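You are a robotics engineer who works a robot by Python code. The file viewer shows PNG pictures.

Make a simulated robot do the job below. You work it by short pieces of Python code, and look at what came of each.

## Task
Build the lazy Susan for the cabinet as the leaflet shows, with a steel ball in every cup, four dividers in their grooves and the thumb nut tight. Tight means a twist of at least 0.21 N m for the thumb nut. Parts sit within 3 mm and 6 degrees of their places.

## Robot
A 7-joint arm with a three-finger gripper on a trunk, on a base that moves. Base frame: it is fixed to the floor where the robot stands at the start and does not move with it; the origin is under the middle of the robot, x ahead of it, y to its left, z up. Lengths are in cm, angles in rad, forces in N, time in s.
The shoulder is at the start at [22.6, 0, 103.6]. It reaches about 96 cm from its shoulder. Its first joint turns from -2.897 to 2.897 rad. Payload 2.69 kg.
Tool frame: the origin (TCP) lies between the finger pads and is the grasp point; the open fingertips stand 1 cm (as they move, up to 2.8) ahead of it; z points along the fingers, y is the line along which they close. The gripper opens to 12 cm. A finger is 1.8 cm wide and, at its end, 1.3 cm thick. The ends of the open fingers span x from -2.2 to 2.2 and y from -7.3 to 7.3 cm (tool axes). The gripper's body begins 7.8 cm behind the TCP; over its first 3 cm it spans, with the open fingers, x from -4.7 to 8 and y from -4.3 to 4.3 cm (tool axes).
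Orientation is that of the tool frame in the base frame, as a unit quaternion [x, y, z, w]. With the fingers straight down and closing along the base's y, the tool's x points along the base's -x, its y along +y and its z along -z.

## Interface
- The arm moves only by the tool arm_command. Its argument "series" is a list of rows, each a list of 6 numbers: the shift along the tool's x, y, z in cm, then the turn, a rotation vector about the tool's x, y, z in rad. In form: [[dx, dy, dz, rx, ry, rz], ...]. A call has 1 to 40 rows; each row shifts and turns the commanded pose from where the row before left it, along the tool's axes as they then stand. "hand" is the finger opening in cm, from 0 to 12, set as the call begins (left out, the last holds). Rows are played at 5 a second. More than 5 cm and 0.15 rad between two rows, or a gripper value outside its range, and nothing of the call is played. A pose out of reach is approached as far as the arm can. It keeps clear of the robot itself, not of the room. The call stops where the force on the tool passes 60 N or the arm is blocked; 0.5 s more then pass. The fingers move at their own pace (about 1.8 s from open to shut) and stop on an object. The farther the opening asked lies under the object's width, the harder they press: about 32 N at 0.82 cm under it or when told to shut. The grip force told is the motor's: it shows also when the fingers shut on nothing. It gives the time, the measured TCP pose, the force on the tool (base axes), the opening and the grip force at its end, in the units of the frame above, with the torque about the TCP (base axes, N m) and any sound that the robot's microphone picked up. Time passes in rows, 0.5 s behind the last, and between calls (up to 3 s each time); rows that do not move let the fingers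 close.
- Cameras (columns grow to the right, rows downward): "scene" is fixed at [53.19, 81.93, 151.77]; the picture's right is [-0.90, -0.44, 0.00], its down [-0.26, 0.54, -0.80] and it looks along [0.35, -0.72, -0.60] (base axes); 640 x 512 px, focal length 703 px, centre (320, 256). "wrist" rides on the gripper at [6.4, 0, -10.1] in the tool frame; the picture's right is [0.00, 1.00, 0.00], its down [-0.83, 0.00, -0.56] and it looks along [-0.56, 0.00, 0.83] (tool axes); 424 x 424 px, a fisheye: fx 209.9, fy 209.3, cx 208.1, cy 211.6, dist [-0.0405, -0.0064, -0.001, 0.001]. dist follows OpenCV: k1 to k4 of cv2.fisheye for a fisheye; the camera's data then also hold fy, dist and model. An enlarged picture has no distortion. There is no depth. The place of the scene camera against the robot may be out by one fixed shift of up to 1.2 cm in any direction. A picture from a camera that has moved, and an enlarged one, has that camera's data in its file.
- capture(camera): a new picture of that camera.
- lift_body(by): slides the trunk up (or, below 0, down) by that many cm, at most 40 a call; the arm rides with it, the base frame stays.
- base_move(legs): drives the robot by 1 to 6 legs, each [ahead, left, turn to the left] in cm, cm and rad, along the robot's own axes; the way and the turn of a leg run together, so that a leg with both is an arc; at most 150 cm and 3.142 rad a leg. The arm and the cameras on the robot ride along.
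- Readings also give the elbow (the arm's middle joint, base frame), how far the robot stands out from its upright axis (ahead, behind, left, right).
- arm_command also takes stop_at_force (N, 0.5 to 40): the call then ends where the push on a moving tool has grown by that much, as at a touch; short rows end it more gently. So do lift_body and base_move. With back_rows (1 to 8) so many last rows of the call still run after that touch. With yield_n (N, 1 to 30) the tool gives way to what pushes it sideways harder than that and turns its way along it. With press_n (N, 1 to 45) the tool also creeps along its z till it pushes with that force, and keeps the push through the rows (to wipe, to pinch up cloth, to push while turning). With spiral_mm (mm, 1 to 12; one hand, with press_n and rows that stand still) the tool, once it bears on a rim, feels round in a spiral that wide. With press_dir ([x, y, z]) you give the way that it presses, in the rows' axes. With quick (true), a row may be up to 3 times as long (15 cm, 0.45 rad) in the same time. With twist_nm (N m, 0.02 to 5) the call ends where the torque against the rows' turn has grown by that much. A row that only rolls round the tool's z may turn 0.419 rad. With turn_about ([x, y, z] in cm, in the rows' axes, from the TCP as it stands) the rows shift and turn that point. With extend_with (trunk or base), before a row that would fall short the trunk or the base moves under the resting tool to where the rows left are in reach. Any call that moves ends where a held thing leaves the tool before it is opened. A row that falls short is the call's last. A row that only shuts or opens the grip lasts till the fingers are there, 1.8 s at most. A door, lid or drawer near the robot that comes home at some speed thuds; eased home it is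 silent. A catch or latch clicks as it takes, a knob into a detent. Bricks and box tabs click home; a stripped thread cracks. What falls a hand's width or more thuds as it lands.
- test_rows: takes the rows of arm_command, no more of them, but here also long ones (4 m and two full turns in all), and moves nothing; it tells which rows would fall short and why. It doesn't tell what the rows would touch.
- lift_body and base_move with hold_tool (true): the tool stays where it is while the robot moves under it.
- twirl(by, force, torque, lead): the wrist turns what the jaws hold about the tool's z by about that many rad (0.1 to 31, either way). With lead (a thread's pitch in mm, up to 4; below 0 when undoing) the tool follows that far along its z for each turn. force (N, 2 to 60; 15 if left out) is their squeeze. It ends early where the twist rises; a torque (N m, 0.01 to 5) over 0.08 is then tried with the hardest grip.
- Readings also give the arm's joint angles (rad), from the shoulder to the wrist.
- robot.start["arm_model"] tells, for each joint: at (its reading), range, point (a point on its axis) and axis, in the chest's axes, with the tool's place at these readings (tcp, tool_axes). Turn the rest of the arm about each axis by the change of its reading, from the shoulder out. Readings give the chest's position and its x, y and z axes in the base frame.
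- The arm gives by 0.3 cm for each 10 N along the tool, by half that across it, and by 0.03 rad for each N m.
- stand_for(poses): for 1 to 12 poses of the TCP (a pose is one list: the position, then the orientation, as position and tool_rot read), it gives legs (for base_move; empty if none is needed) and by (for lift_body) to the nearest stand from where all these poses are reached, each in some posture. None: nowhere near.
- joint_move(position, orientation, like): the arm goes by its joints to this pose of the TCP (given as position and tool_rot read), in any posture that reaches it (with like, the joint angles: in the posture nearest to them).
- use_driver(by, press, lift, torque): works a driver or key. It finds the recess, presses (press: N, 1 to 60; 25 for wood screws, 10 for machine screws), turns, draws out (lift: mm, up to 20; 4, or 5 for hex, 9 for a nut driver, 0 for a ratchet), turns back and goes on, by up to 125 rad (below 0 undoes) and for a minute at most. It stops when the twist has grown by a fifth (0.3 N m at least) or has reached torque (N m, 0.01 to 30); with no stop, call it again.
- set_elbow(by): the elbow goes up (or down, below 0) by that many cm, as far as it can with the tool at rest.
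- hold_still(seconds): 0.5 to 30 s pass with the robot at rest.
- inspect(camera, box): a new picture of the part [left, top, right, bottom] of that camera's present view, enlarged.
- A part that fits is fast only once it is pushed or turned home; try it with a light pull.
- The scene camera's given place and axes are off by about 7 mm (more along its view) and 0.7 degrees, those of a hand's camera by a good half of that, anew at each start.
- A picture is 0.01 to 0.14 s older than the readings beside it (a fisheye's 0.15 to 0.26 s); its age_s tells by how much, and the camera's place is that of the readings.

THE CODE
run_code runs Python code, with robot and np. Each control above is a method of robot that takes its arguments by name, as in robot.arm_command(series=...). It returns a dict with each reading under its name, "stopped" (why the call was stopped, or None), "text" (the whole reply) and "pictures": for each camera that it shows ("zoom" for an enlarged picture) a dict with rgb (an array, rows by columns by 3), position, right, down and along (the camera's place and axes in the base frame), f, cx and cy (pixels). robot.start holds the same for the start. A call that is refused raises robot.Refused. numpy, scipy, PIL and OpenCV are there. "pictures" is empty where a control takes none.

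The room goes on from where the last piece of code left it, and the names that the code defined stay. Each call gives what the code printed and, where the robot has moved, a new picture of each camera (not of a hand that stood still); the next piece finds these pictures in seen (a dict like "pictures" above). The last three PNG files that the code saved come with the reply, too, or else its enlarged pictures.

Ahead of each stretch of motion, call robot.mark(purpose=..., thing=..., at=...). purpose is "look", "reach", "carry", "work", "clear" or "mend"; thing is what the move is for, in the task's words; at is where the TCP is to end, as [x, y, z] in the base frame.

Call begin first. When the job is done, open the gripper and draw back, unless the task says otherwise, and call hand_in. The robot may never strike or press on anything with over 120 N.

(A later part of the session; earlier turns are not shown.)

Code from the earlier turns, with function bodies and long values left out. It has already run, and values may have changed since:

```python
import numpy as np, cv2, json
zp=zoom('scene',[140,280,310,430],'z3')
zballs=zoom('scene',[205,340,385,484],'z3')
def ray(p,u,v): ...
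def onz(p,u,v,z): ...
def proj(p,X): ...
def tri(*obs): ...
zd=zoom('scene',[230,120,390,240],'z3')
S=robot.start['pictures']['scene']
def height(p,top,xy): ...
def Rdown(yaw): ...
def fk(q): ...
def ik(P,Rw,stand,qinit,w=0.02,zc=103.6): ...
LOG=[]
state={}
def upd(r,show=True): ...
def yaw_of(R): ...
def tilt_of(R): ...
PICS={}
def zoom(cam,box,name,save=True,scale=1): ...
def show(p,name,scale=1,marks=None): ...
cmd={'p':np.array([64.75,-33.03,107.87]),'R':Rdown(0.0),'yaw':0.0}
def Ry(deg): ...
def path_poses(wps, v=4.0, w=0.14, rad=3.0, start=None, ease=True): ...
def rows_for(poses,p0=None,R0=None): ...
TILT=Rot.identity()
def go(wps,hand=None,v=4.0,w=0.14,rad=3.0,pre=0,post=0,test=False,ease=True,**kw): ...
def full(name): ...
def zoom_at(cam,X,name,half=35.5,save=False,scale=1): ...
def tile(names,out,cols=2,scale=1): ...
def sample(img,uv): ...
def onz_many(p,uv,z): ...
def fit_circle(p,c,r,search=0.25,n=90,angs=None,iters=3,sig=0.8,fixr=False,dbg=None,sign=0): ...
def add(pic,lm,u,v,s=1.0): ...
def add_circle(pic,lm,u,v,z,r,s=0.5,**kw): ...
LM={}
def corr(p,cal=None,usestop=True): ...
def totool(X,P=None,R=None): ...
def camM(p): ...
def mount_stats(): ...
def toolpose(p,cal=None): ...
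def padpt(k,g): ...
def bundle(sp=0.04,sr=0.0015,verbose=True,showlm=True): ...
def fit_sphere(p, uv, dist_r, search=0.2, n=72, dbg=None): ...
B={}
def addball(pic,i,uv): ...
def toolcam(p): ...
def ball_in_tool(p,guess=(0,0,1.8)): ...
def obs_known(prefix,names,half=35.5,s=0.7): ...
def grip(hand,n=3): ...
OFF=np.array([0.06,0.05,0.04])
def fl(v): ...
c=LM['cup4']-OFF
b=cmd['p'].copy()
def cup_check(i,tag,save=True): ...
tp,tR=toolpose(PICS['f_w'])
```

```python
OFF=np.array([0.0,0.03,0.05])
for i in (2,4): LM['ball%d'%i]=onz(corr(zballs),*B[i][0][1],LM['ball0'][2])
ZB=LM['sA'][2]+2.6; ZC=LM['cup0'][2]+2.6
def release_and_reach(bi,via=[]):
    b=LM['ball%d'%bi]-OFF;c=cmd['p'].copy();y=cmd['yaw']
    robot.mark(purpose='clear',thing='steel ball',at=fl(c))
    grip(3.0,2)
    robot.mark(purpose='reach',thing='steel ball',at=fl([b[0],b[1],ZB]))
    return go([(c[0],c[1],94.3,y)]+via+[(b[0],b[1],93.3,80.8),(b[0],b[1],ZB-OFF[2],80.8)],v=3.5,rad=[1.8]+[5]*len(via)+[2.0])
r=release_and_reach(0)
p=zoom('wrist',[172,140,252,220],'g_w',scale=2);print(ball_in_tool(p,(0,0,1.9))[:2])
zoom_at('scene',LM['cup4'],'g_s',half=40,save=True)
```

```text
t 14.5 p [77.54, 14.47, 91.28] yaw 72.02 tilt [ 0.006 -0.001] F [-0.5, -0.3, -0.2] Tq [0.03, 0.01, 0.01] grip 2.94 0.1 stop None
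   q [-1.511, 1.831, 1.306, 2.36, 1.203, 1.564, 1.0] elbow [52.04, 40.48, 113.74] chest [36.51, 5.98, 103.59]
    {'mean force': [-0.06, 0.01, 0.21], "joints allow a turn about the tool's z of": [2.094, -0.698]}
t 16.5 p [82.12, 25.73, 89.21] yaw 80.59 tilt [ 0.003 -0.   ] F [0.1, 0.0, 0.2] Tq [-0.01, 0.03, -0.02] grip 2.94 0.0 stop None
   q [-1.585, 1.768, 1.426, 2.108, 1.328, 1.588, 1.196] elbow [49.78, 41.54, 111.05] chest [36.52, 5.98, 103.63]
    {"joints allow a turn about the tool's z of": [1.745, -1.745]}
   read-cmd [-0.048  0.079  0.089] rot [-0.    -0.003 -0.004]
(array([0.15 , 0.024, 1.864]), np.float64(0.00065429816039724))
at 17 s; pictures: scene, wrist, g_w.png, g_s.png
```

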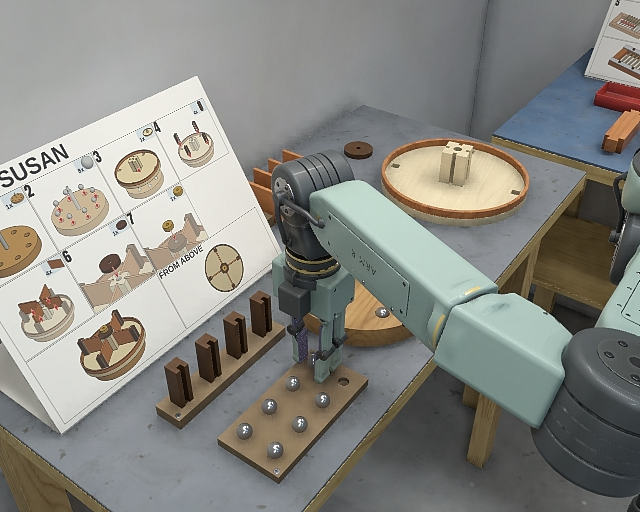

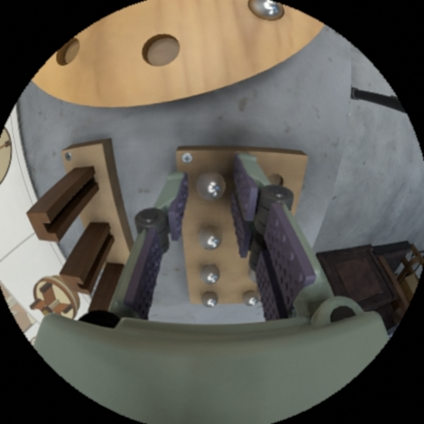

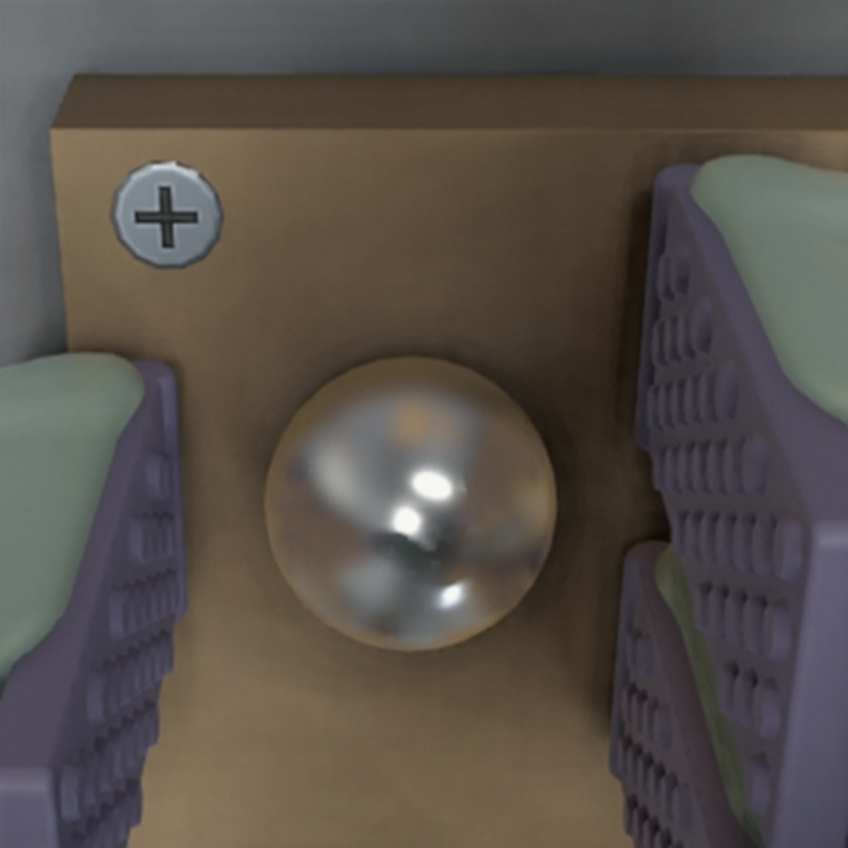

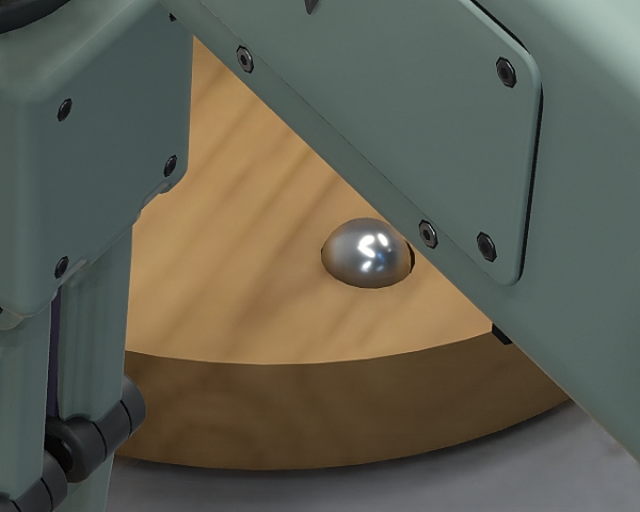

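```python
def grab_and_carry(ci,yaw,via=[],tag=None):
    r=grip(1.2,3)
    assert 1.6<r['grip_width']<2.0 and r['grip_force']>8
    p=zoom('wrist',[172,140,252,220],'held',save=False);bt,e,(o,d)=ball_in_tool(p,(0,0,1.75));print('ball in tool',bt)
    bt=bt+d*0.15 
    dxy=Ry(yaw).apply([np.clip(bt[0],-.3,.3),np.clip(bt[1],-.1,.1),0])
    c=LM['cup%d'%ci]-OFF-dxy;b=cmd['p'].copy()
    robot.mark(purpose='carry',thing='steel ball',at=fl([c[0],c[1],ZC]))
    r=go([(b[0],b[1],94.3,cmd['yaw'])]+via+[(c[0],c[1],94.3,yaw),(c[0],c[1],ZC-OFF[2],yaw)],v=3.5,rad=[2.5]+[5]*len(via)+[1.8])
    assert r['stopped'] is None and r['grip_force']>8
    if tag: zoom('wrist',[172,140,252,220],tag,save=False)
    return r
r=grab_and_carry(5,30,tag='h5')
show(PICS['h5'],'h5',1.5)
```

```text
t 17.7 p [82.11, 25.73, 89.17] yaw 80.59 tilt [0.004 0.001] F [-0.5, 0.3, -0.3] Tq [-0.01, 0.01, 0.02] grip 1.82 19.2 stop None
   q [-1.585, 1.768, 1.428, 2.108, 1.328, 1.587, 1.196] elbow [49.78, 41.54, 111.05] chest [36.52, 5.97, 103.63]
    {'mean force': [-0.35, 0.02, -0.04], "joints allow a turn about the tool's z of": [1.745, -1.745]}
ball in tool [0.168 0.027 1.803]
t 20.1 p [83.63, 16.88, 91.36] yaw 30.02 tilt [ 0.001 -0.002] F [-0.3, -0.5, -0.1] Tq [0.0, -0.01, 0.0] grip 1.82 18.7 stop None
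   q [-1.389, 1.726, 1.332, 2.161, 1.307, 1.679, 1.813] elbow [56.38, 40.04, 109.78] chest [36.51, 5.98, 103.63]
    {"joints allow a turn about the tool's z of": [1.222, -1.92]}
   read-cmd [0.215 0.131 0.148] rot [-0.002 -0.001  0.   ]
at 20 s; pictures: scene, wrist, h5.png
```

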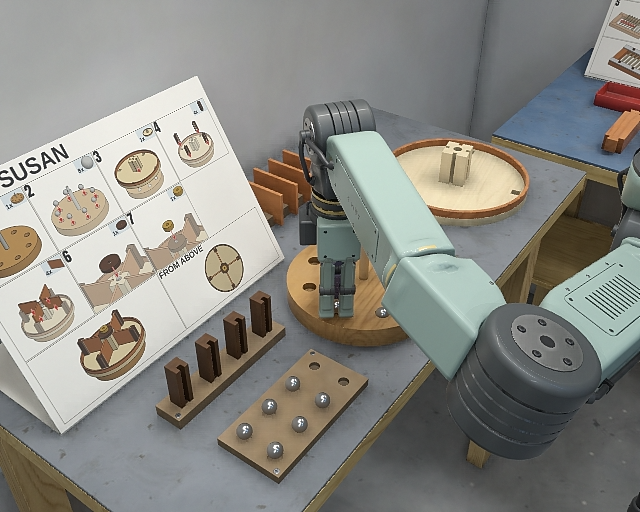

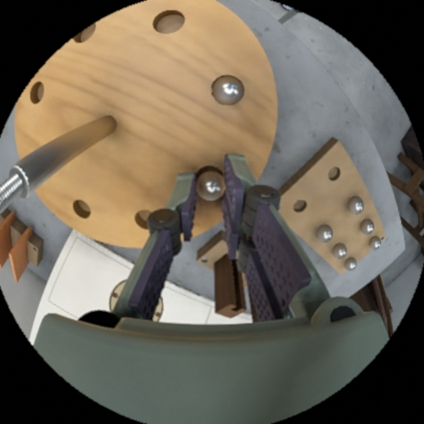

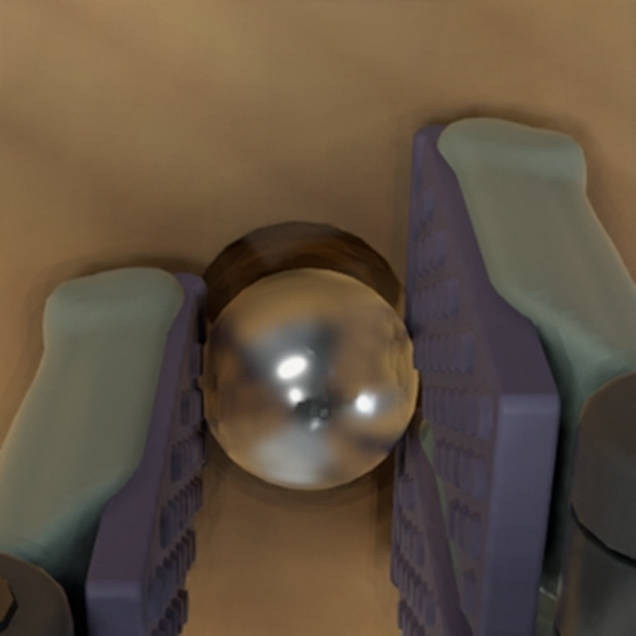

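```python
OFF=np.array([0.05,0.06,0.08])
r=release_and_reach(3)
zoom_at('scene',LM['cup5'],'s1',half=40,save=False)
r=grab_and_carry(3,80.8,tag='h3')
tile(['s1','h3'],'t1')
```

```text
t 21.1 p [83.64, 16.88, 91.36] yaw 30.02 tilt [0. 0.] F [0.0, 0.1, 0.4] Tq [0.0, 0.02, 0.0] grip 2.98 0.1 stop None
   q [-1.389, 1.728, 1.332, 2.161, 1.307, 1.679, 1.813] elbow [56.38, 40.04, 109.78] chest [36.52, 5.97, 103.63]
    {'mean force': [-0.11, 0.27, -0.26], "joints allow a turn about the tool's z of": [1.222, -1.92]}
t 23.5 p [78.29, 30.77, 88.89] yaw 80.67 tilt [ 0.003 -0.   ] F [-0.2, -0.3, 1.1] Tq [-0.03, 0.02, -0.03] grip 2.98 0.0 stop None
   q [-1.745, 1.726, 1.405, 2.122, 1.351, 1.627, 1.335] elbow [43.92, 41.63, 109.55] chest [36.51, 5.97, 103.62]
    {"joints allow a turn about the tool's z of": [1.571, -2.269]}
   read-cmd [-0.099 -0.028 -0.201] rot [-0.    -0.003 -0.002]
t 24.6 p [78.3, 30.77, 88.89] yaw 80.67 tilt [ 0.003 -0.   ] F [0.2, 0.1, 0.6] Tq [0.02, -0.02, 0.01] grip 1.78 19.2 stop None
   q [-1.745, 1.726, 1.405, 2.122, 1.351, 1.627, 1.335] elbow [43.92, 41.63, 109.55] chest [36.52, 5.97, 103.61]
    {'mean force': [-0.08, 0.17, 0.22], "joints allow a turn about the tool's z of": [1.571, -2.269]}
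ball in tool [0.127 0.032 1.509]
t 27.2 p [75.02, 8.9, 91.15] yaw 80.67 tilt [ 0.003 -0.   ] F [0.2, 0.4, 0.6] Tq [-0.05, 0.01, 0.01] grip 1.78 18.1 stop None
   q [-1.417, 1.862, 1.274, 2.464, 1.161, 1.52, 0.653] elbow [55.13, 39.19, 114.99] chest [36.56, 5.92, 103.66]
    {"joints allow a turn about the tool's z of": [2.443, -0.524]}
   read-cmd [ 0.028 -0.143 -0.032] rot [-0.    -0.003 -0.002]
at 27 s; pictures: scene, wrist, t1.png
```

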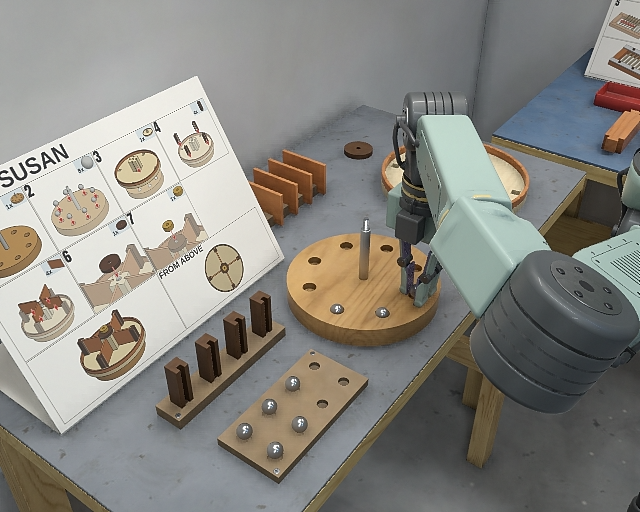

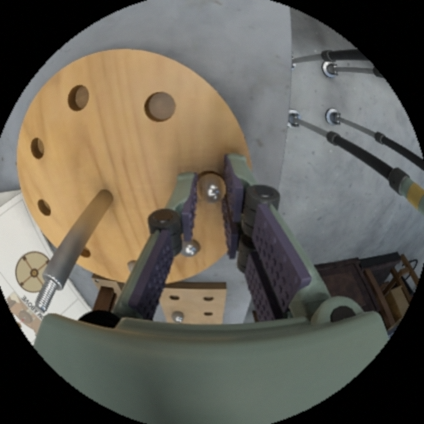

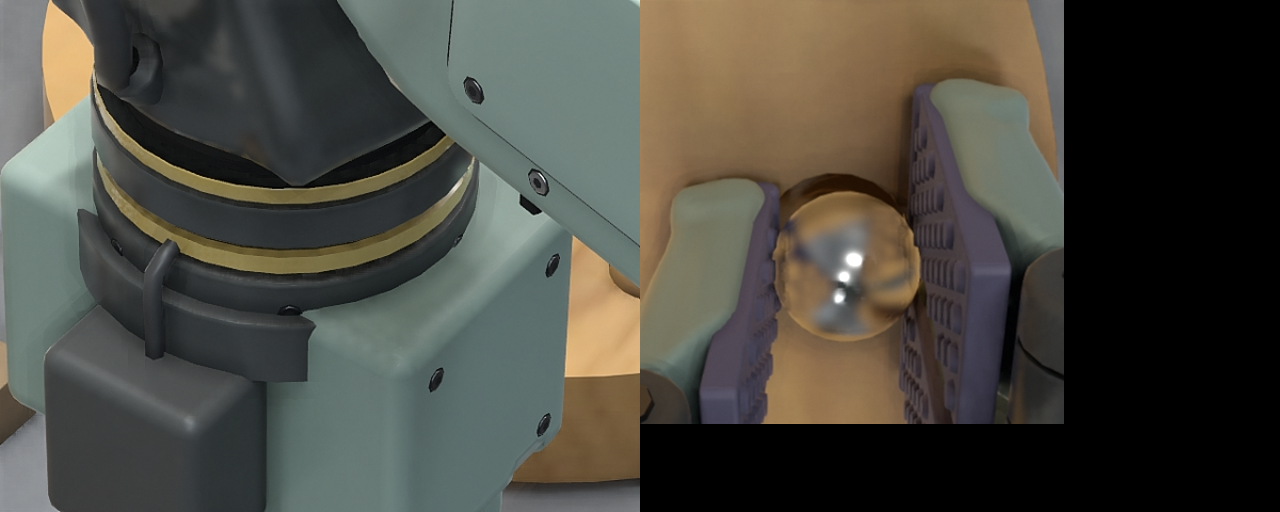

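```python
OFF=np.array([0.04,0.02,0.02])
r=release_and_reach(2,via=[(76.3,17,94.3,80.8)])
r=grab_and_carry(6,100,tag='h6')
show(PICS['h6'],'h6',1)
```

```text
t 28.2 p [75.03, 8.91, 91.16] yaw 80.67 tilt [ 0.003 -0.003] F [-0.2, -0.4, -1.1] Tq [-0.03, 0.03, -0.02] grip 2.95 0.1 stop None
   q [-1.417, 1.864, 1.272, 2.463, 1.161, 1.52, 0.653] elbow [55.03, 39.17, 114.92] chest [36.57, 5.92, 103.66]
    {'mean force': [-0.06, -0.07, -0.14], "joints allow a turn about the tool's z of": [2.443, -0.524]}
t 30.8 p [82.95, 30.18, 89.12] yaw 80.67 tilt [ 0.003 -0.003] F [0.2, -0.1, -0.2] Tq [-0.01, 0.01, 0.01] grip 2.95 0.0 stop None
   q [-1.602, 1.688, 1.405, 2.011, 1.393, 1.669, 1.306] elbow [48.89, 41.71, 108.41] chest [36.56, 5.93, 103.66]
    {"joints allow a turn about the tool's z of": [1.571, -2.967]}
   read-cmd [ 0.113  0.059 -0.031] rot [-0.003 -0.003 -0.002]
t 32.2 p [82.95, 30.16, 89.14] yaw 80.67 tilt [ 0.003 -0.   ] F [0.5, -0.1, -0.9] Tq [0.02, 0.02, -0.01] grip 1.81 19.1 stop None
   q [-1.602, 1.688, 1.405, 2.012, 1.393, 1.669, 1.306] elbow [48.89, 41.71, 108.41] chest [36.57, 5.92, 103.66]
    {'mean force': [0.16, 0.04, -0.13], "joints allow a turn about the tool's z of": [1.571, -2.967]}
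ball in tool [0.151 0.028 1.647]
t 34.4 p [88.82, 14.34, 91.32] yaw 99.98 tilt [-0.003 -0.   ] F [-0.3, -0.3, -0.7] Tq [-0.01, -0.04, -0.01] grip 1.81 18.8 stop None
   q [-1.237, 1.827, 1.431, 2.011, 1.276, 1.588, 0.602] elbow [61.32, 37.42, 113.01] chest [36.57, 5.92, 103.66]
    {"joints allow a turn about the tool's z of": [2.443, -1.92]}
   read-cmd [-0.038  0.094  0.078] rot [-0.     0.003 -0.   ]
at 34 s; pictures: scene, wrist, h6.png
```

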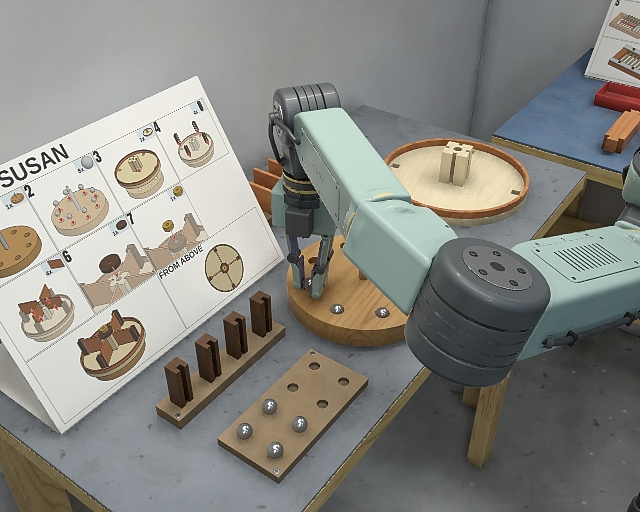

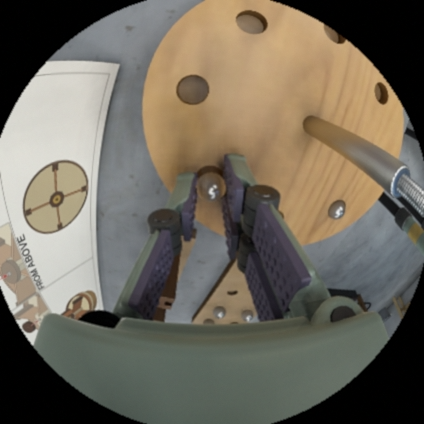

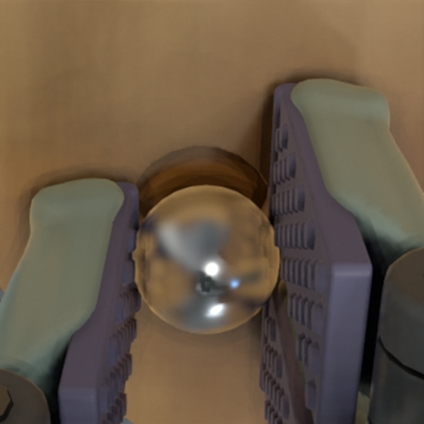

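```python
r=release_and_reach(5)
r=grab_and_carry(2,80.8,via=[(75.8,10.5,94.3,80.8)],tag='h2')
show(PICS['h2'],'h2',1)
```

```text
t 35.4 p [88.81, 14.34, 91.34] yaw 99.98 tilt [-0.003 -0.   ] F [-0.1, -0.1, 0.9] Tq [-0.02, -0.02, -0.04] grip 2.95 0.0 stop None
   q [-1.237, 1.827, 1.429, 2.011, 1.276, 1.588, 0.602] elbow [61.25, 37.53, 113.29] chest [36.57, 5.92, 103.66]
    {'mean force': [-0.12, 0.0, -0.14], "joints allow a turn about the tool's z of": [2.443, -1.92]}
t 38.2 p [79.23, 35.36, 89.11] yaw 80.83 tilt [ 0.003 -0.003] F [0.9, -0.3, -1.0] Tq [-0.01, -0.02, 0.01] grip 2.95 0.0 stop None
   q [-1.744, 1.66, 1.386, 2.004, 1.41, 1.696, 1.452] elbow [43.84, 41.92, 107.52] chest [36.56, 5.93, 103.66]
    {"joints allow a turn about the tool's z of": [1.571, -3.316]}
   read-cmd [ 0.117  0.073 -0.041] rot [-0.003 -0.003  0.001]
t 39.4 p [79.23, 35.36, 89.12] yaw 80.76 tilt [ 0.003 -0.003] F [-0.3, 0.5, -0.6] Tq [-0.02, 0.0, -0.04] grip 1.82 18.8 stop None
   q [-1.744, 1.66, 1.386, 2.004, 1.41, 1.696, 1.452] elbow [43.84, 41.92, 107.52] chest [36.57, 5.92, 103.66]
    {'mean force': [0.36, -0.06, 0.12], "joints allow a turn about the tool's z of": [1.571, -3.316]}
ball in tool [0.218 0.019 1.69 ]
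t 42.6 p [77.1, 3.29, 91.07] yaw 80.76 tilt [-0.002 -0.001] F [0.3, -0.7, 0.1] Tq [-0.01, -0.03, 0.02] grip 1.82 19.3 stop None
   q [-1.192, 1.888, 1.312, 2.398, 1.168, 1.506, 0.496] elbow [62.33, 36.44, 115.95] chest [36.68, 5.96, 103.42]
    {"joints allow a turn about the tool's z of": [2.618, -1.222]}
   read-cmd [-0.036 -0.122 -0.172] rot [-0.001  0.002 -0.001]
at 43 s; pictures: scene, wrist, h2.png
```

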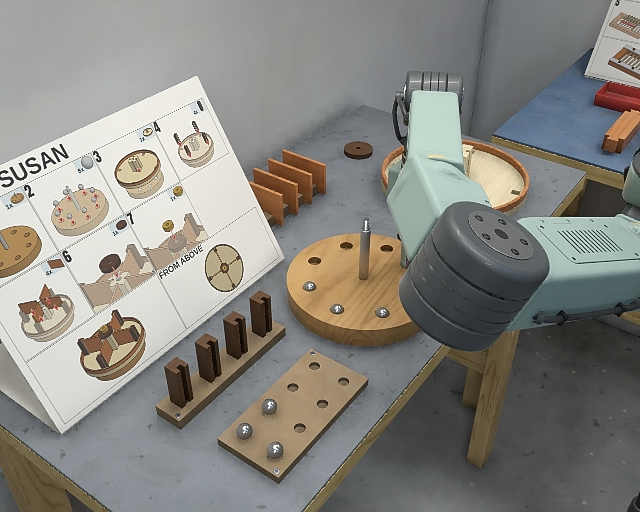

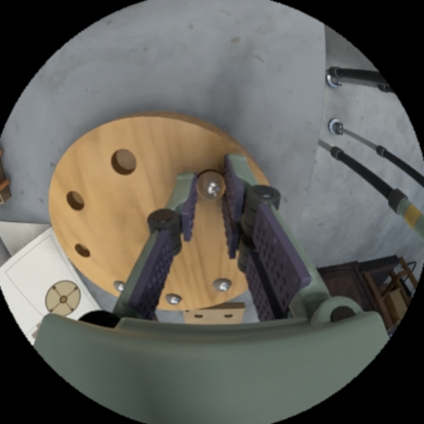

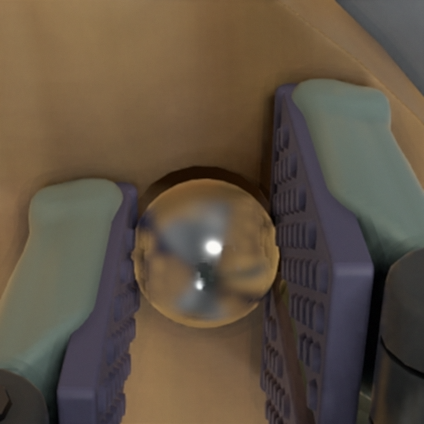

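```python
r=release_and_reach(4,via=[(75.8,11.5,94.3,80.8)])
r=grab_and_carry(7,80.8,tag='h7')
show(PICS['h7'],'h7',1)
```

```text
t 43.7 p [77.07, 3.32, 91.2] yaw 80.76 tilt [-0.002 -0.001] F [-0.3, 0.3, 1.2] Tq [0.02, -0.04, 0.0] grip 3.01 0.0 stop None
   q [-1.192, 1.888, 1.311, 2.4, 1.166, 1.508, 0.496] elbow [62.33, 36.44, 115.95] chest [36.68, 5.95, 103.41]
    {'mean force': [-0.24, -0.08, 0.68], "joints allow a turn about the tool's z of": [2.618, -1.222]}
t 46.8 p [83.54, 34.39, 89.02] yaw 80.67 tilt [-0.004 -0.001] F [0.0, -0.1, 0.1] Tq [0.02, 0.02, 0.02] grip 3.01 0.1 stop None
   q [-1.616, 1.696, 1.424, 1.902, 1.403, 1.67, 1.428] elbow [48.32, 41.93, 108.58] chest [36.68, 5.95, 103.42]
    {"joints allow a turn about the tool's z of": [1.571, -3.316]}
   read-cmd [-0.008 -0.185 -0.131] rot [-0.001  0.004 -0.002]
t 47.9 p [83.55, 34.38, 89.03] yaw 80.67 tilt [-0.002 -0.001] F [-0.1, 0.3, 0.6] Tq [-0.01, 0.0, 0.02] grip 1.82 18.3 stop None
   q [-1.616, 1.696, 1.424, 1.902, 1.403, 1.669, 1.428] elbow [48.32, 41.93, 108.58] chest [36.69, 5.95, 103.41]
    {'mean force': [0.52, -0.02, 0.12], "joints allow a turn about the tool's z of": [1.571, -3.316]}
ball in tool [0.016 0.029 1.59 ]
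t 50.8 p [90.93, 8.51, 91.22] yaw 80.67 tilt [-0.002 -0.001] F [0.8, 0.8, 0.3] Tq [0.0, 0.0, 0.0] grip 1.82 18.7 stop None
   q [-1.07, 1.831, 1.442, 1.962, 1.281, 1.59, 0.82] elbow [66.21, 34.61, 113.11] chest [36.68, 5.96, 103.42]
    {"joints allow a turn about the tool's z of": [2.094, -3.84]}
   read-cmd [-0.058  0.169 -0.022] rot [-0.001  0.002 -0.002]
at 51 s; pictures: scene, wrist, h7.png
```

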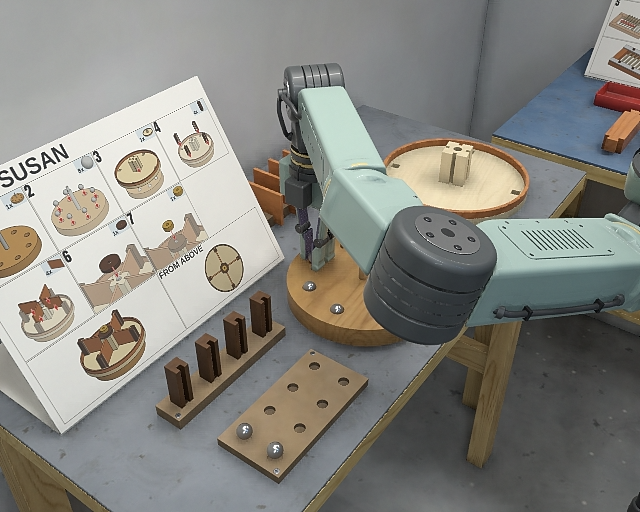

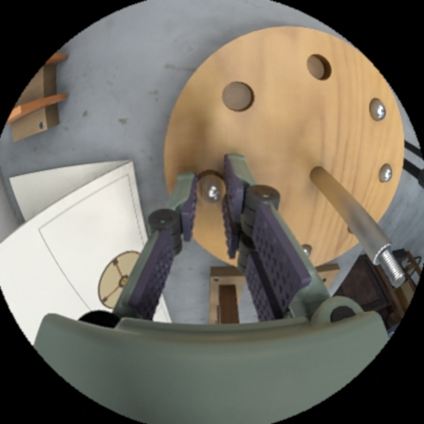

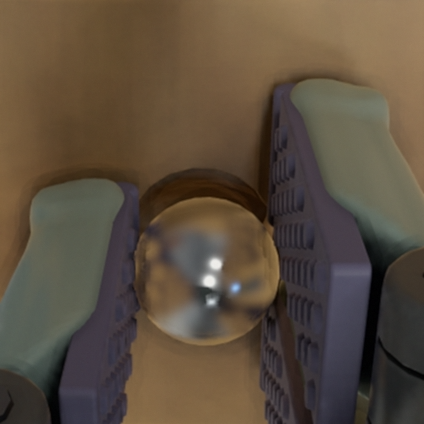

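```python
r=release_and_reach(6)
r=grab_and_carry(0,80.8,via=[(90.6,8.5,94.3,80.8)],tag='h0')
show(PICS['h0'],'h0',1)
```

```text
t 51.7 p [90.93, 8.51, 91.22] yaw 80.67 tilt [-0.002 -0.001] F [0.1, -0.1, 0.3] Tq [-0.02, 0.02, 0.01] grip 2.96 0.0 stop None
   q [-1.07, 1.831, 1.442, 1.962, 1.281, 1.59, 0.82] elbow [66.21, 34.61, 113.11] chest [36.69, 5.95, 103.41]
    {'mean force': [0.25, -0.24, -0.02], "joints allow a turn about the tool's z of": [2.094, -3.84]}
t 54.7 p [84.41, 38.91, 89.16] yaw 80.76 tilt [-0.004 -0.001] F [0.4, 0.3, -0.9] Tq [-0.04, -0.02, 0.02] grip 2.96 0.0 stop None
   q [-1.611, 1.693, 1.436, 1.77, 1.424, 1.681, 1.557] elbow [48.8, 41.83, 108.43] chest [36.69, 5.96, 103.41]
    {"joints allow a turn about the tool's z of": [1.396, -3.84]}
   read-cmd [ 0.135 -0.111  0.009] rot [-0.001  0.004 -0.001]
t 55.9 p [84.44, 38.95, 89.25] yaw 80.67 tilt [-0.003  0.   ] F [0.8, -0.2, 2.7] Tq [-0.03, 0.01, -0.01] grip 1.84 19.2 stop None
   q [-1.613, 1.693, 1.435, 1.773, 1.424, 1.679, 1.555] elbow [48.51, 41.65, 108.23] chest [36.68, 5.95, 103.42]
    {'mean force': [0.68, -0.03, 0.5], "joints allow a turn about the tool's z of": [1.396, -3.84]}
ball in tool [0.211 0.019 1.814]
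t 59.3 p [88.53, 2.87, 91.2] yaw 80.76 tilt [-0.004 -0.001] F [0.0, 0.6, 0.0] Tq [0.01, 0.03, -0.01] grip 1.84 18.5 stop None
   q [-0.995, 1.869, 1.443, 2.046, 1.246, 1.546, 0.665] elbow [68.24, 32.69, 114.37] chest [36.69, 5.95, 103.39]
    {"joints allow a turn about the tool's z of": [2.269, -3.665]}
   read-cmd [ 0.079 -0.099 -0.042] rot [-0.001  0.004 -0.001]
at 59 s; pictures: scene, wrist, h0.png
```

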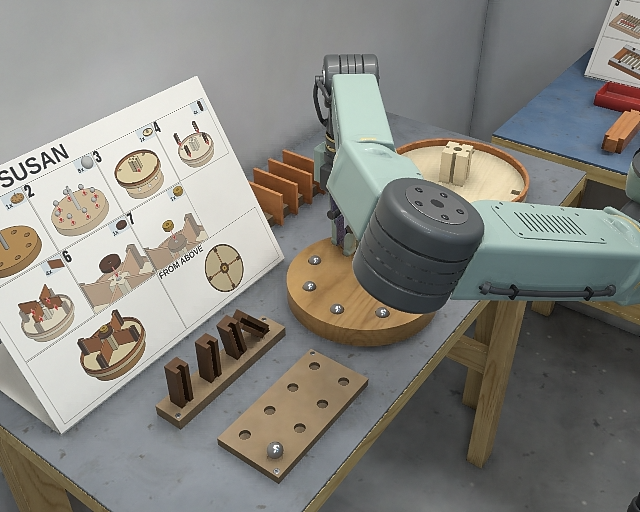

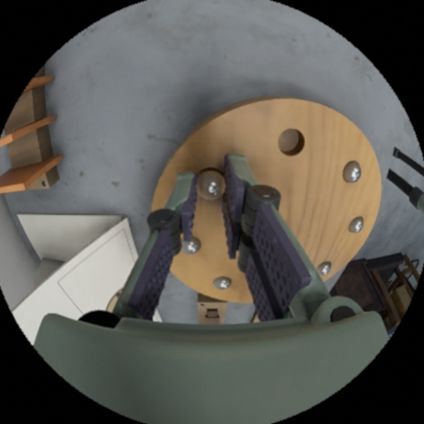

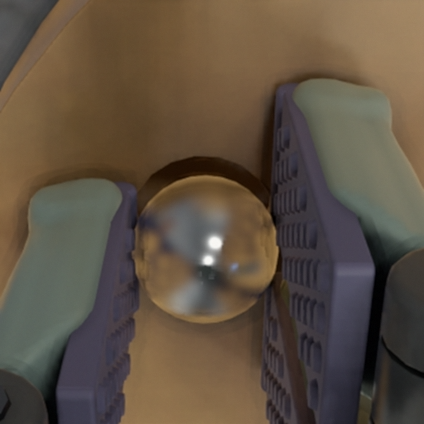

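```python
zoom('scene',[200,280,306,365],'m_s',scale=2)
zoom('wrist',[175,270,250,345],'m_w',scale=2)
print(LOG[-3]['text'])
```

```text
clock: 54.7
position: [84.41, 38.91, 89.16]
tool_rot: [-0.648, 0.762, 0.001, -0.002]
wrist_force: [0.4, 0.3, -0.9]
torque: [-0.04, -0.02, 0.02]
grip_width: 2.96
grip_force: 0.0
joint angles: [-1.611, 1.693, 1.436, 1.77, 1.424, 1.681, 1.557]
elbow: [48.8, 41.83, 108.43]
joints allow a turn about the tool's z of: [1.396, -3.84]
trunk travel left (down, up): [-61.3, 0.0]
robot x, y, heading: [24.06, 5.81, -0.001]
stands out: [65.0, 30.6, 42.1, 30.6]
chest position: [36.69, 5.96, 103.41]
chest axes: [[1.0, -0.0007, -0.0001], [0.0007, 1.0, -0.0001], [0.0001, 0.0001, 1.0]]
at 59 s; pictures: m_s.png, m_w.png
```

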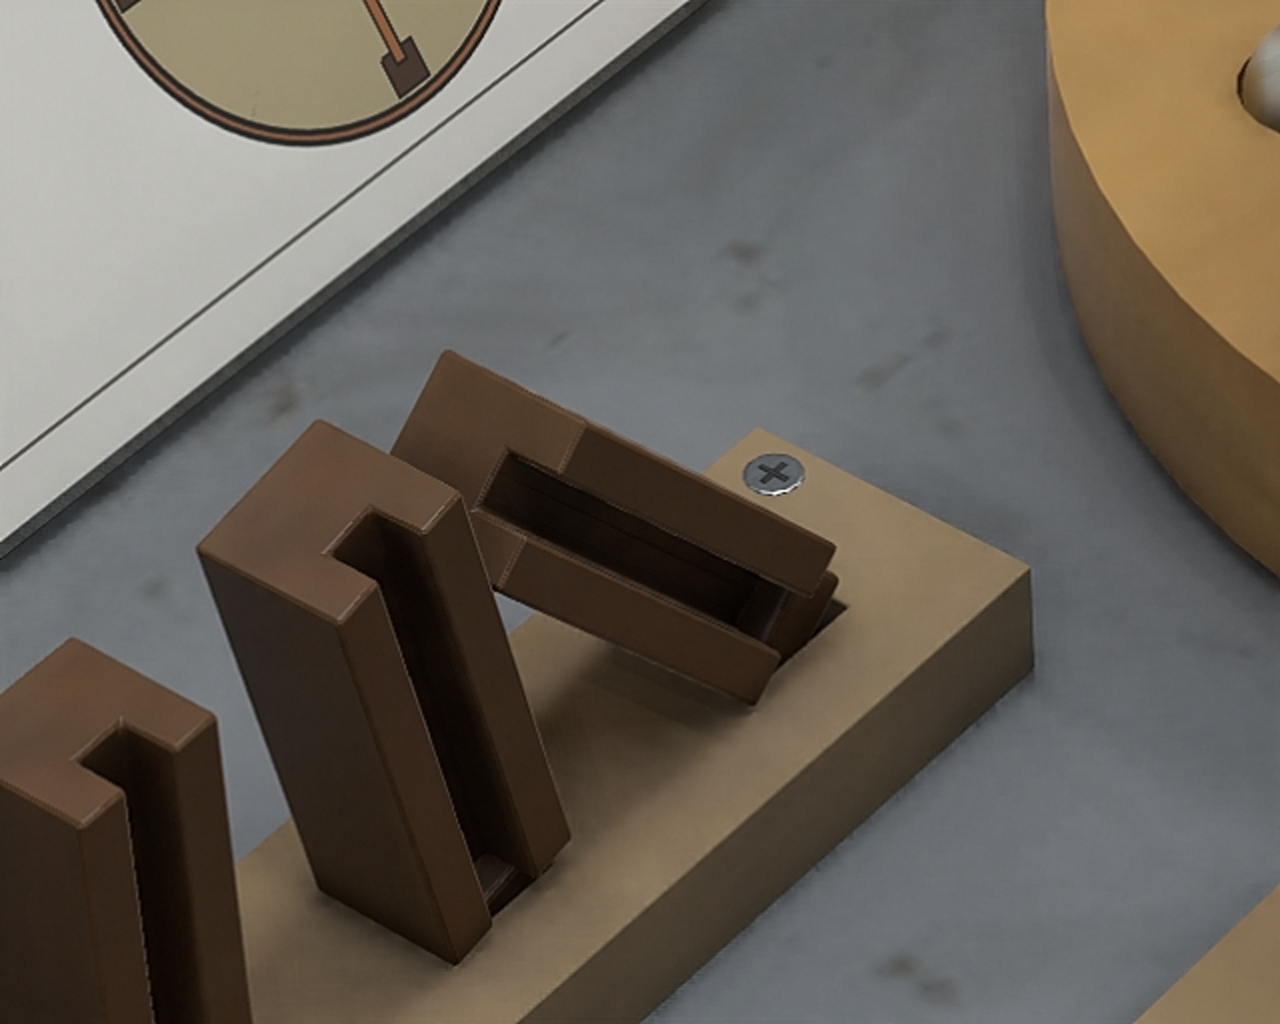

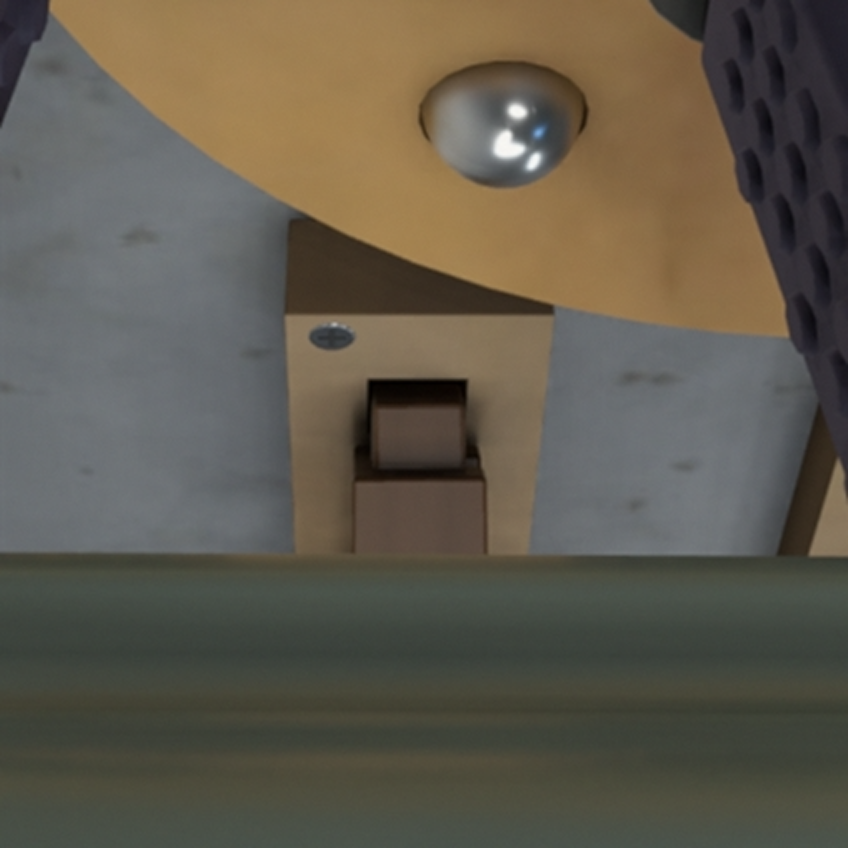

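```python
TH=np.radians(-9.15)   # table axes
EX=np.array([np.cos(TH),np.sin(TH),0]);EY=np.array([-np.sin(TH),np.cos(TH),0]);EZ=np.array([0,0,1.])
d=LM['ball7']-LM['ball1'];print(np.degrees(np.arctan2(d[1],d[0])))
cs=corr(zp)
POST=[]
for q in [[(404,62),(437,36),(476,56),(441,82)],[(314,133),(349,106),(389,127),(353,155)],[(217,212),(255,181),(296,204),(258,235)],[(112,296),(155,262),(196,288),(154,319)]]:
    c=np.array([onz(cs,*p,92.95) for p in q]);POST.append(c.mean(0));print(c.mean(0),np.linalg.norm(c-np.roll(c,1,0),axis=1))
def boxpts(c,ax,h,step=0.5):
    g=[np.linspace(-a,a,max(2,int(2*a/step)+1)) for a in h];G=np.stack(np.meshgrid(*g,indexing='ij'),-1).reshape(-1,3)
    G=G[(np.abs(np.abs(G)-h)<1e-6).any(1)];return np.array(c)+G@np.array(ax)
def cylpts(c,r,z0,z1,step=0.5,top=True):
    a=np.linspace(0,2*np.pi,max(8,int(2*np.pi*r/step)),endpoint=False)
    P=[np.stack([c[0]+r*np.cos(a),c[1]+r*np.sin(a),np.full_like(a,z)],1) for z in np.linspace(z0,z1,max(2,int((z1-z0)/step)+1))]
    if top:
        for rr in np.arange(r-0.7,0,-0.7): P.append(np.stack([c[0]+rr*np.cos(a),c[1]+rr*np.sin(a),np.full_like(a,z1)],1))
    return np.vstack(P)
OB={}
for i,c in enumerate(POST): OB['post%d'%i]=boxpts(c-[0,0,3],[EX,EY,EZ],np.array([1,1,3.]))
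OB['post0']=boxpts(POST[0]+EY*2-[0,0,3],[EX,EY,EZ],np.array([1,2.5,3.]))
OB['axle']=cylpts(LM['axtop'],0.7,88.6,98.9)
CS=corr(dict(S,cam='scene',stop=-1))
a=onz(CS,285,262,85.4);b=onz(CS,62,433,85.4);back=onz(CS,0,393,85.4)
# top corner of the leaflet: in the vertical plane through a that is square to its foot line
u=(b-a)/np.linalg.norm(b-a);o,dd=ray(CS,198,75);top=o+dd*np.dot(a-o,u)/np.dot(dd,u);print('leaflet',a,b,top)
OB['leaflet']=np.array([a+(b-a)*s+(top-a)*t for s in np.linspace(0,1,60) for t in np.linspace(0,1,45)]+[a+(top-a)*t+EX*k*(1-t)*2*np.dot(top-a,EX) for t in np.linspace(0,1,40) for k in np.linspace(0,1,20)])
cd=corr(zd);DIV=[]
e0=onz(cd,381,197,91.75);e1=onz(cd,215,138,91.75);print('div',e0,e1,np.linalg.norm(e1-e0))
for i in range(4):
    DIV.append((e0+e1)/2+EY*4*i);OB['div%d'%i]=boxpts(DIV[-1]-[0,0,3],[EX,EY,EZ],np.array([4.6,0.3,3.]))
OB['tray']=np.vstack([cylpts(LM['hub'],12.5,85.4,88.2,top=False),boxpts(LM['hub']-[0,0,3],np.eye(3),np.array([2,2,3.]))])
OB['base']=cylpts(LM['axtop'],11,85.4,89.4)
def gboxes(g,held=None):
    h=g/2;bx=[((-0.9,0.9),(-h-1.4,-h),(-2.3,2.45)),((-2.2,2.2),(h,h+1.4),(-2.3,2.45)),
        ((-1.1,1.1),(-h-2.1,-h),(-4.2,-2.3)),((-2.4,2.4),(h,h+2.1),(-4.2,-2.3)),
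        ((-1.1,1.1),(-max(4.3,h+2.1),-min(h,2)),(-7.8,-4.2)),((-2.4,2.4),(min(h,2),max(4.3,h+2.1)),(-7.8,-4.2)),
        ((-4.7,8),(-4.3,4.3),(-14,-7.8)),((-6,6),(-6,6),(-29,-14))]
    return np.array(bx+([held] if held is not None else []))
def clearance(poses,g,held=None,skip=(),Rs=None):
    bx=gboxes(g,held);out={}
    for n,Pts in OB.items():
        if n in skip: continue
        best=(99,None)
        for k,q in enumerate(poses):
            R=(Ry(q[3])*TILT) if Rs is None else Rs[k]
            L=R.inv().apply(Pts-q[:3])
            dist=np.linalg.norm(np.maximum(np.maximum(bx[None,:,:,0]-L[:,None,:],L[:,None,:]-bx[None,:,:,1]),0),axis=2).min()
            if dist<best[0]: best=(round(float(dist),1),k)
        if best[0]<4: out[n]=best
    return out
def check(wps,g,held=None,rad=3.0,start=None,skip=()):
    poses=path_poses(wps,1.0,0.05,rad,start=start,ease=False);c=clearance(poses,g,held,skip)
    print('clear',{k:(v[0],np.round(poses[v[1]],1).tolist()) for k,v in c.items()});return c
c=cmd['p'];b=LM['ball7']
check([(c[0],c[1],94.3,80.8),(90.6,8.5,94.3,80.8),(84,21,94.3,80.8),(b[0],b[1],93.3,80.8),(b[0],b[1],ZB,80.8)],3.0,rad=[1.8,5,5,2],skip=('base',))
c=LM['cup1']
check([(b[0],b[1],94.3,80.8),(75.6,10.5,94.3,80.8),(76.6,2.0,94.3,80.8),(c[0],c[1],94.3,80.8),(c[0],c[1],ZC,80.8)],1.9,rad=[2.5,5,5,1.8],start=[b[0],b[1],ZB,80.8],skip=('base',))
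```

```text
80.92891849594572
[91.154 23.528 92.95 ] [1.869 1.914 1.955 1.94 ]
[91.955 28.447 92.95 ] [1.933 1.865 1.951 1.907]
[92.717 33.404 92.95 ] [1.949 1.941 1.978 1.919]
[93.497 38.329 92.95 ] [1.902 1.994 2.004 1.857]
leaflet [96.974  6.924 85.4  ] [104.117  47.764  85.4  ] [111.765   4.337 112.061]
div [ 99.961 -12.952  91.75 ] [108.884 -14.335  91.75 ] 9.030208015564108
clear {'post0': (3.2, [84.0, 21.9, 94.2, 80.8]), 'axle': (0.9, [89.1, 11.1, 94.3, 80.8])}
clear {'axle': (2.0, [75.9, 8.3, 94.3, 80.8])}
at 59 s; pictures: none, as the robot has not moved
```

```python
c=cmd['p'];b=LM['ball7']
via=[(91.3,8.5,96,80.8),(88,17,97,80.8)]
k=check([(c[0],c[1],94.3,80.8)]+via+[(b[0],b[1],93.3,80.8),(b[0],b[1],ZB,80.8)],3.0,rad=[1.8,5,5,2],skip=('base',))
assert min(v[0] for v in k.values())>=1.3
r=release_and_reach(7,via=via)
r=grab_and_carry(1,80.8,via=[(75.6,10.5,94.3,80.8),(76.6,2.0,94.3,80.8)],tag='h1')
show(PICS['h1'],'h1',1)
```

```text
clear {'post0': (1.3, [86.0, 22.7, 96.1, 80.8]), 'post1': (3.3, [84.6, 26.4, 95.5, 80.8]), 'axle': (1.7, [88.5, 3.0, 92.2, 80.8])}
t 60.3 p [88.52, 2.87, 91.23] yaw 80.76 tilt [-0.002 -0.001] F [0.2, 0.3, 0.5] Tq [0.02, 0.01, -0.01] grip 3.01 0.0 stop None
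   q [-0.995, 1.869, 1.443, 2.046, 1.246, 1.546, 0.667] elbow [68.24, 32.69, 114.37] chest [36.68, 5.95, 103.39]
    {'mean force': [-0.19, -0.28, 0.28], "joints allow a turn about the tool's z of": [2.269, -3.665]}
t 63.9 p [79.92, 39.78, 89.35] yaw 80.67 tilt [-0.004 -0.001] F [0.0, 0.1, 0.6] Tq [0.0, 0.02, -0.05] grip 3.01 0.1 stop None
   q [-1.742, 1.724, 1.442, 1.871, 1.384, 1.651, 1.585] elbow [43.97, 41.55, 109.86] chest [36.68, 5.96, 103.38]
    {"joints allow a turn about the tool's z of": [1.396, -2.793]}
   read-cmd [0.097 0.043 0.199] rot [-0.001  0.004 -0.002]
t 65.1 p [79.94, 39.75, 89.38] yaw 80.67 tilt [-0.002 -0.001] F [-0.1, 0.4, -0.2] Tq [0.0, -0.01, -0.04] grip 1.9 18.9 stop None
   q [-1.742, 1.726, 1.44, 1.871, 1.384, 1.651, 1.585] elbow [43.97, 41.55, 109.86] chest [36.69, 5.95, 103.38]
    {'mean force': [0.33, -0.06, 0.17], "joints allow a turn about the tool's z of": [1.396, -2.793]}
ball in tool [0.224 0.017 1.924]
t 68.9 p [82.85, 0.82, 91.23] yaw 80.67 tilt [-0.004  0.002] F [-0.7, -0.1, 0.0] Tq [0.02, 0.0, 0.01] grip 1.9 18.7 stop None
   q [-1.019, 1.855, 1.375, 2.218, 1.225, 1.553, 0.508] elbow [67.48, 33.13, 114.07] chest [36.69, 5.96, 103.39]
    {"joints allow a turn about the tool's z of": [2.443, -3.491]}
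   read-cmd [ 0.144 -0.031 -0.012] rot [ 0.002  0.004 -0.002]
at 69 s; pictures: scene, wrist, h1.png
```

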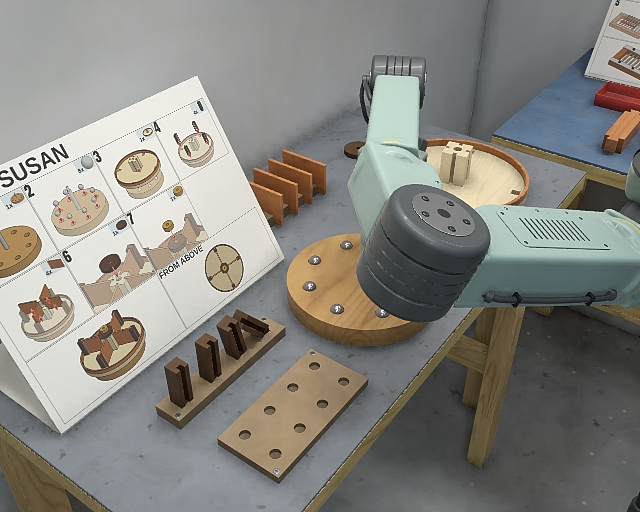

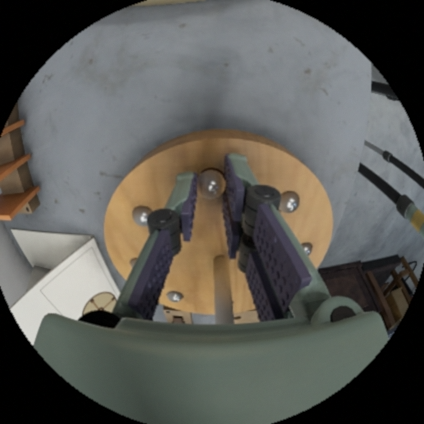

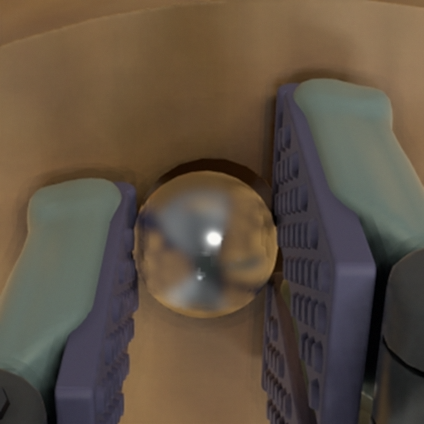

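```python
A=LM['axtop'].copy();print('axle top',A,'cups mean',np.mean([LM['cup%d'%i] for i in range(8)],0))
ch=corr(PICS['a_hub']);zh=LM['hub'][2]
cor=np.array([onz(ch,u/2,v/2,zh) for u,v in [(274,395),(588,389),(561,619),(264,621)]]);print(cor,np.linalg.norm(cor-np.roll(cor,1,0),axis=1),cor.mean(0),LM['hub'])
gro=np.array([onz(ch,u/2,v/2,zh) for u,v in [(407,393),(456,392),(453,429),(404,431),(270,496),(317,496),(315,529),(268,530)]]);print(gro-LM['hub'])
ct=corr(PICS['a_tray']);zf=LM['sockW'][2]
for q in [[(398,165),(445,164),(442,207),(396,209)],[(90,457),(129,456),(131,485),(94,487)]]:
    s=np.array([onz(ct,u/2,v/2,zf) for u,v in q]);print(s.mean(0)-LM['hub'],np.linalg.norm(s-np.roll(s,1,0),axis=1))
d=LM['sockE']-LM['sockW'];print('tray yaw',np.degrees(np.arctan2(d[1],d[0])),np.linalg.norm(d)/2,(LM['sockE']+LM['sockW'])/2)
print('bore',fit_circle(ch,LM['hub'],0.73))
cb=corr(PICS['b_q3']);print('axle dia',np.linalg.norm(onz(cb,347,310,96.9)-onz(cb,411,310,96.9)),np.linalg.norm(onz(cb,361,375,98.7)-onz(cb,402,375,98.7)))
def test_to(wps):
    poses=path_poses(wps,4.9,0.148,2.0,ease=False)
    rows,_,_=rows_for(poses[::2]+[poses[-1]]);return robot.test_rows(series=rows)['text']
for th in [-10,80,170,260, 35,125,215,305]:
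    P=A+11*np.array([np.cos(np.radians(th)),np.sin(np.radians(th)),0])
    y=th+90; y=y-360 if y>300 else y
    print(th,y,test_to([(83,1,104,80),(P[0],P[1],101,y),(P[0],P[1],96,y)]))
```

```text
axle top [83.053  8.738 98.884] cups mean [83.005  8.735 88.662]
[[ 78.839 -28.971  92.939]
 [ 78.688 -24.627  92.939]
 [ 83.08  -24.347  92.939]
 [ 83.167 -28.775  92.939]] [4.333 4.347 4.4   4.429] [ 80.943 -26.68   92.939] [ 80.957 -26.7    92.939]
[[-2.172 -0.428  0.   ]
 [-2.197  0.25   0.   ]
 [-1.532  0.29   0.   ]
 [-1.488 -0.393  0.   ]
 [-0.261 -2.18   0.   ]
 [-0.268 -1.506  0.   ]
 [ 0.365 -1.478  0.   ]
 [ 0.391 -2.158  0.   ]]
[-11.052  -0.424  -5.962] [1.466 1.488 1.43  1.491]
[  0.395 -11.034  -5.962] [1.433 1.49  1.382 1.449]
tray yaw 2.175337645356502 11.066259381206102 [ 80.957 -26.692  86.955]
bore (array([ 80.958, -26.7  ,  92.939]), np.float64(0.7374436454799616), 0.004678062127606575)
axle dia 1.3593166818252067 0.8170232107792526
-10 80 every row is in reach
80 170 every row is in reach
170 260 every row is in reach
260 -10 every row is in reach
35 125 every row is in reach
125 215 every row is in reach
215 -55 every row is in reach
305 35 every row is in reach
at 69 s; pictures: scene, wrist
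```

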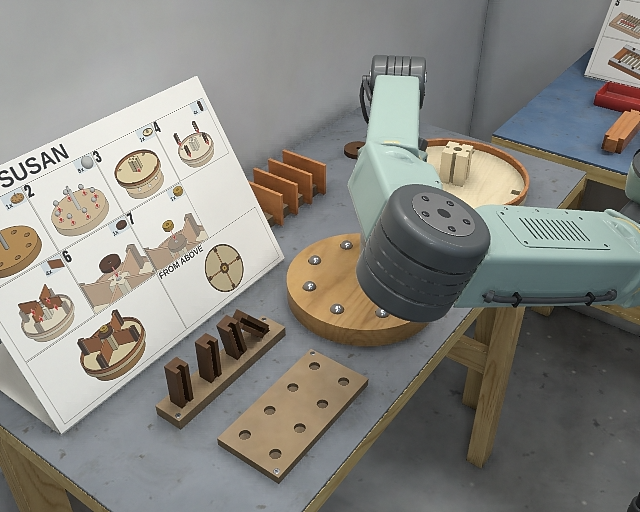

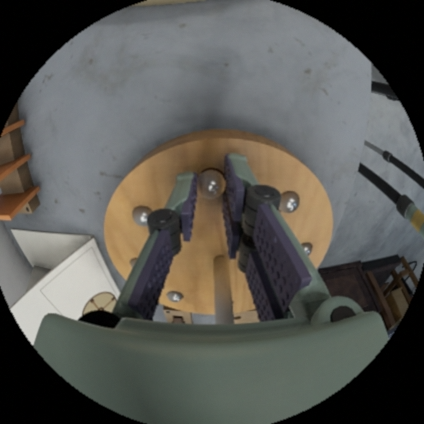

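```python
c=cmd['p'].copy();H=LM['hub']-OFF
wps=[(c[0],c[1],95,80.8),(81.5,-14,98.5,87),(H[0],H[1],98.2,92.2),(H[0],H[1],96.6,92.2)]
k=check(wps,6.2,rad=[2,5,1.5],skip=('base',))
robot.mark(purpose='clear',thing='steel ball',at=fl(c));grip(3.0,2)
robot.mark(purpose='reach',thing='tray',at=fl([H[0],H[1],91.3]))
r=go(wps,hand=6.2,v=3.5,rad=[2,5,1.5])
zoom('wrist',[150,125,270,245],'i_w',scale=2)
zoom_at('scene',A-[0,0,8],'i_s',half=70,save=True)
```

```text
clear {'axle': (2.7, [82.7, 0.9, 92.2, 80.8]), 'tray': (1.6, [80.9, -26.7, 96.6, 92.2])}
t 69.8 p [82.85, 0.83, 91.23] yaw 80.67 tilt [-0.004  0.002] F [0.0, 0.2, -0.1] Tq [0.0, -0.02, -0.01] grip 3.06 0.0 stop None
   q [-1.019, 1.855, 1.375, 2.218, 1.225, 1.553, 0.508] elbow [67.59, 33.36, 114.22] chest [36.68, 5.95, 103.39]
    {'mean force': [0.34, -0.04, -0.17], "joints allow a turn about the tool's z of": [2.443, -3.491]}
t 72.6 p [80.79, -26.77, 96.43] yaw 92.27 tilt [-0.003 -0.   ] F [-0.5, 1.0, 0.3] Tq [-0.02, 0.03, 0.0] grip 6.23 0.0 stop None
   q [-0.199, 1.908, 1.408, 1.806, 1.204, 1.639, -0.117] elbow [80.21, 9.26, 116.09] chest [36.54, 5.96, 103.73]
    {"joints allow a turn about the tool's z of": [3.142, -2.967]}
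   read-cmd [-0.127 -0.05  -0.17 ] rot [-0.     0.003  0.001]
at 73 s; pictures: scene, wrist, i_w.png, i_s.png
```

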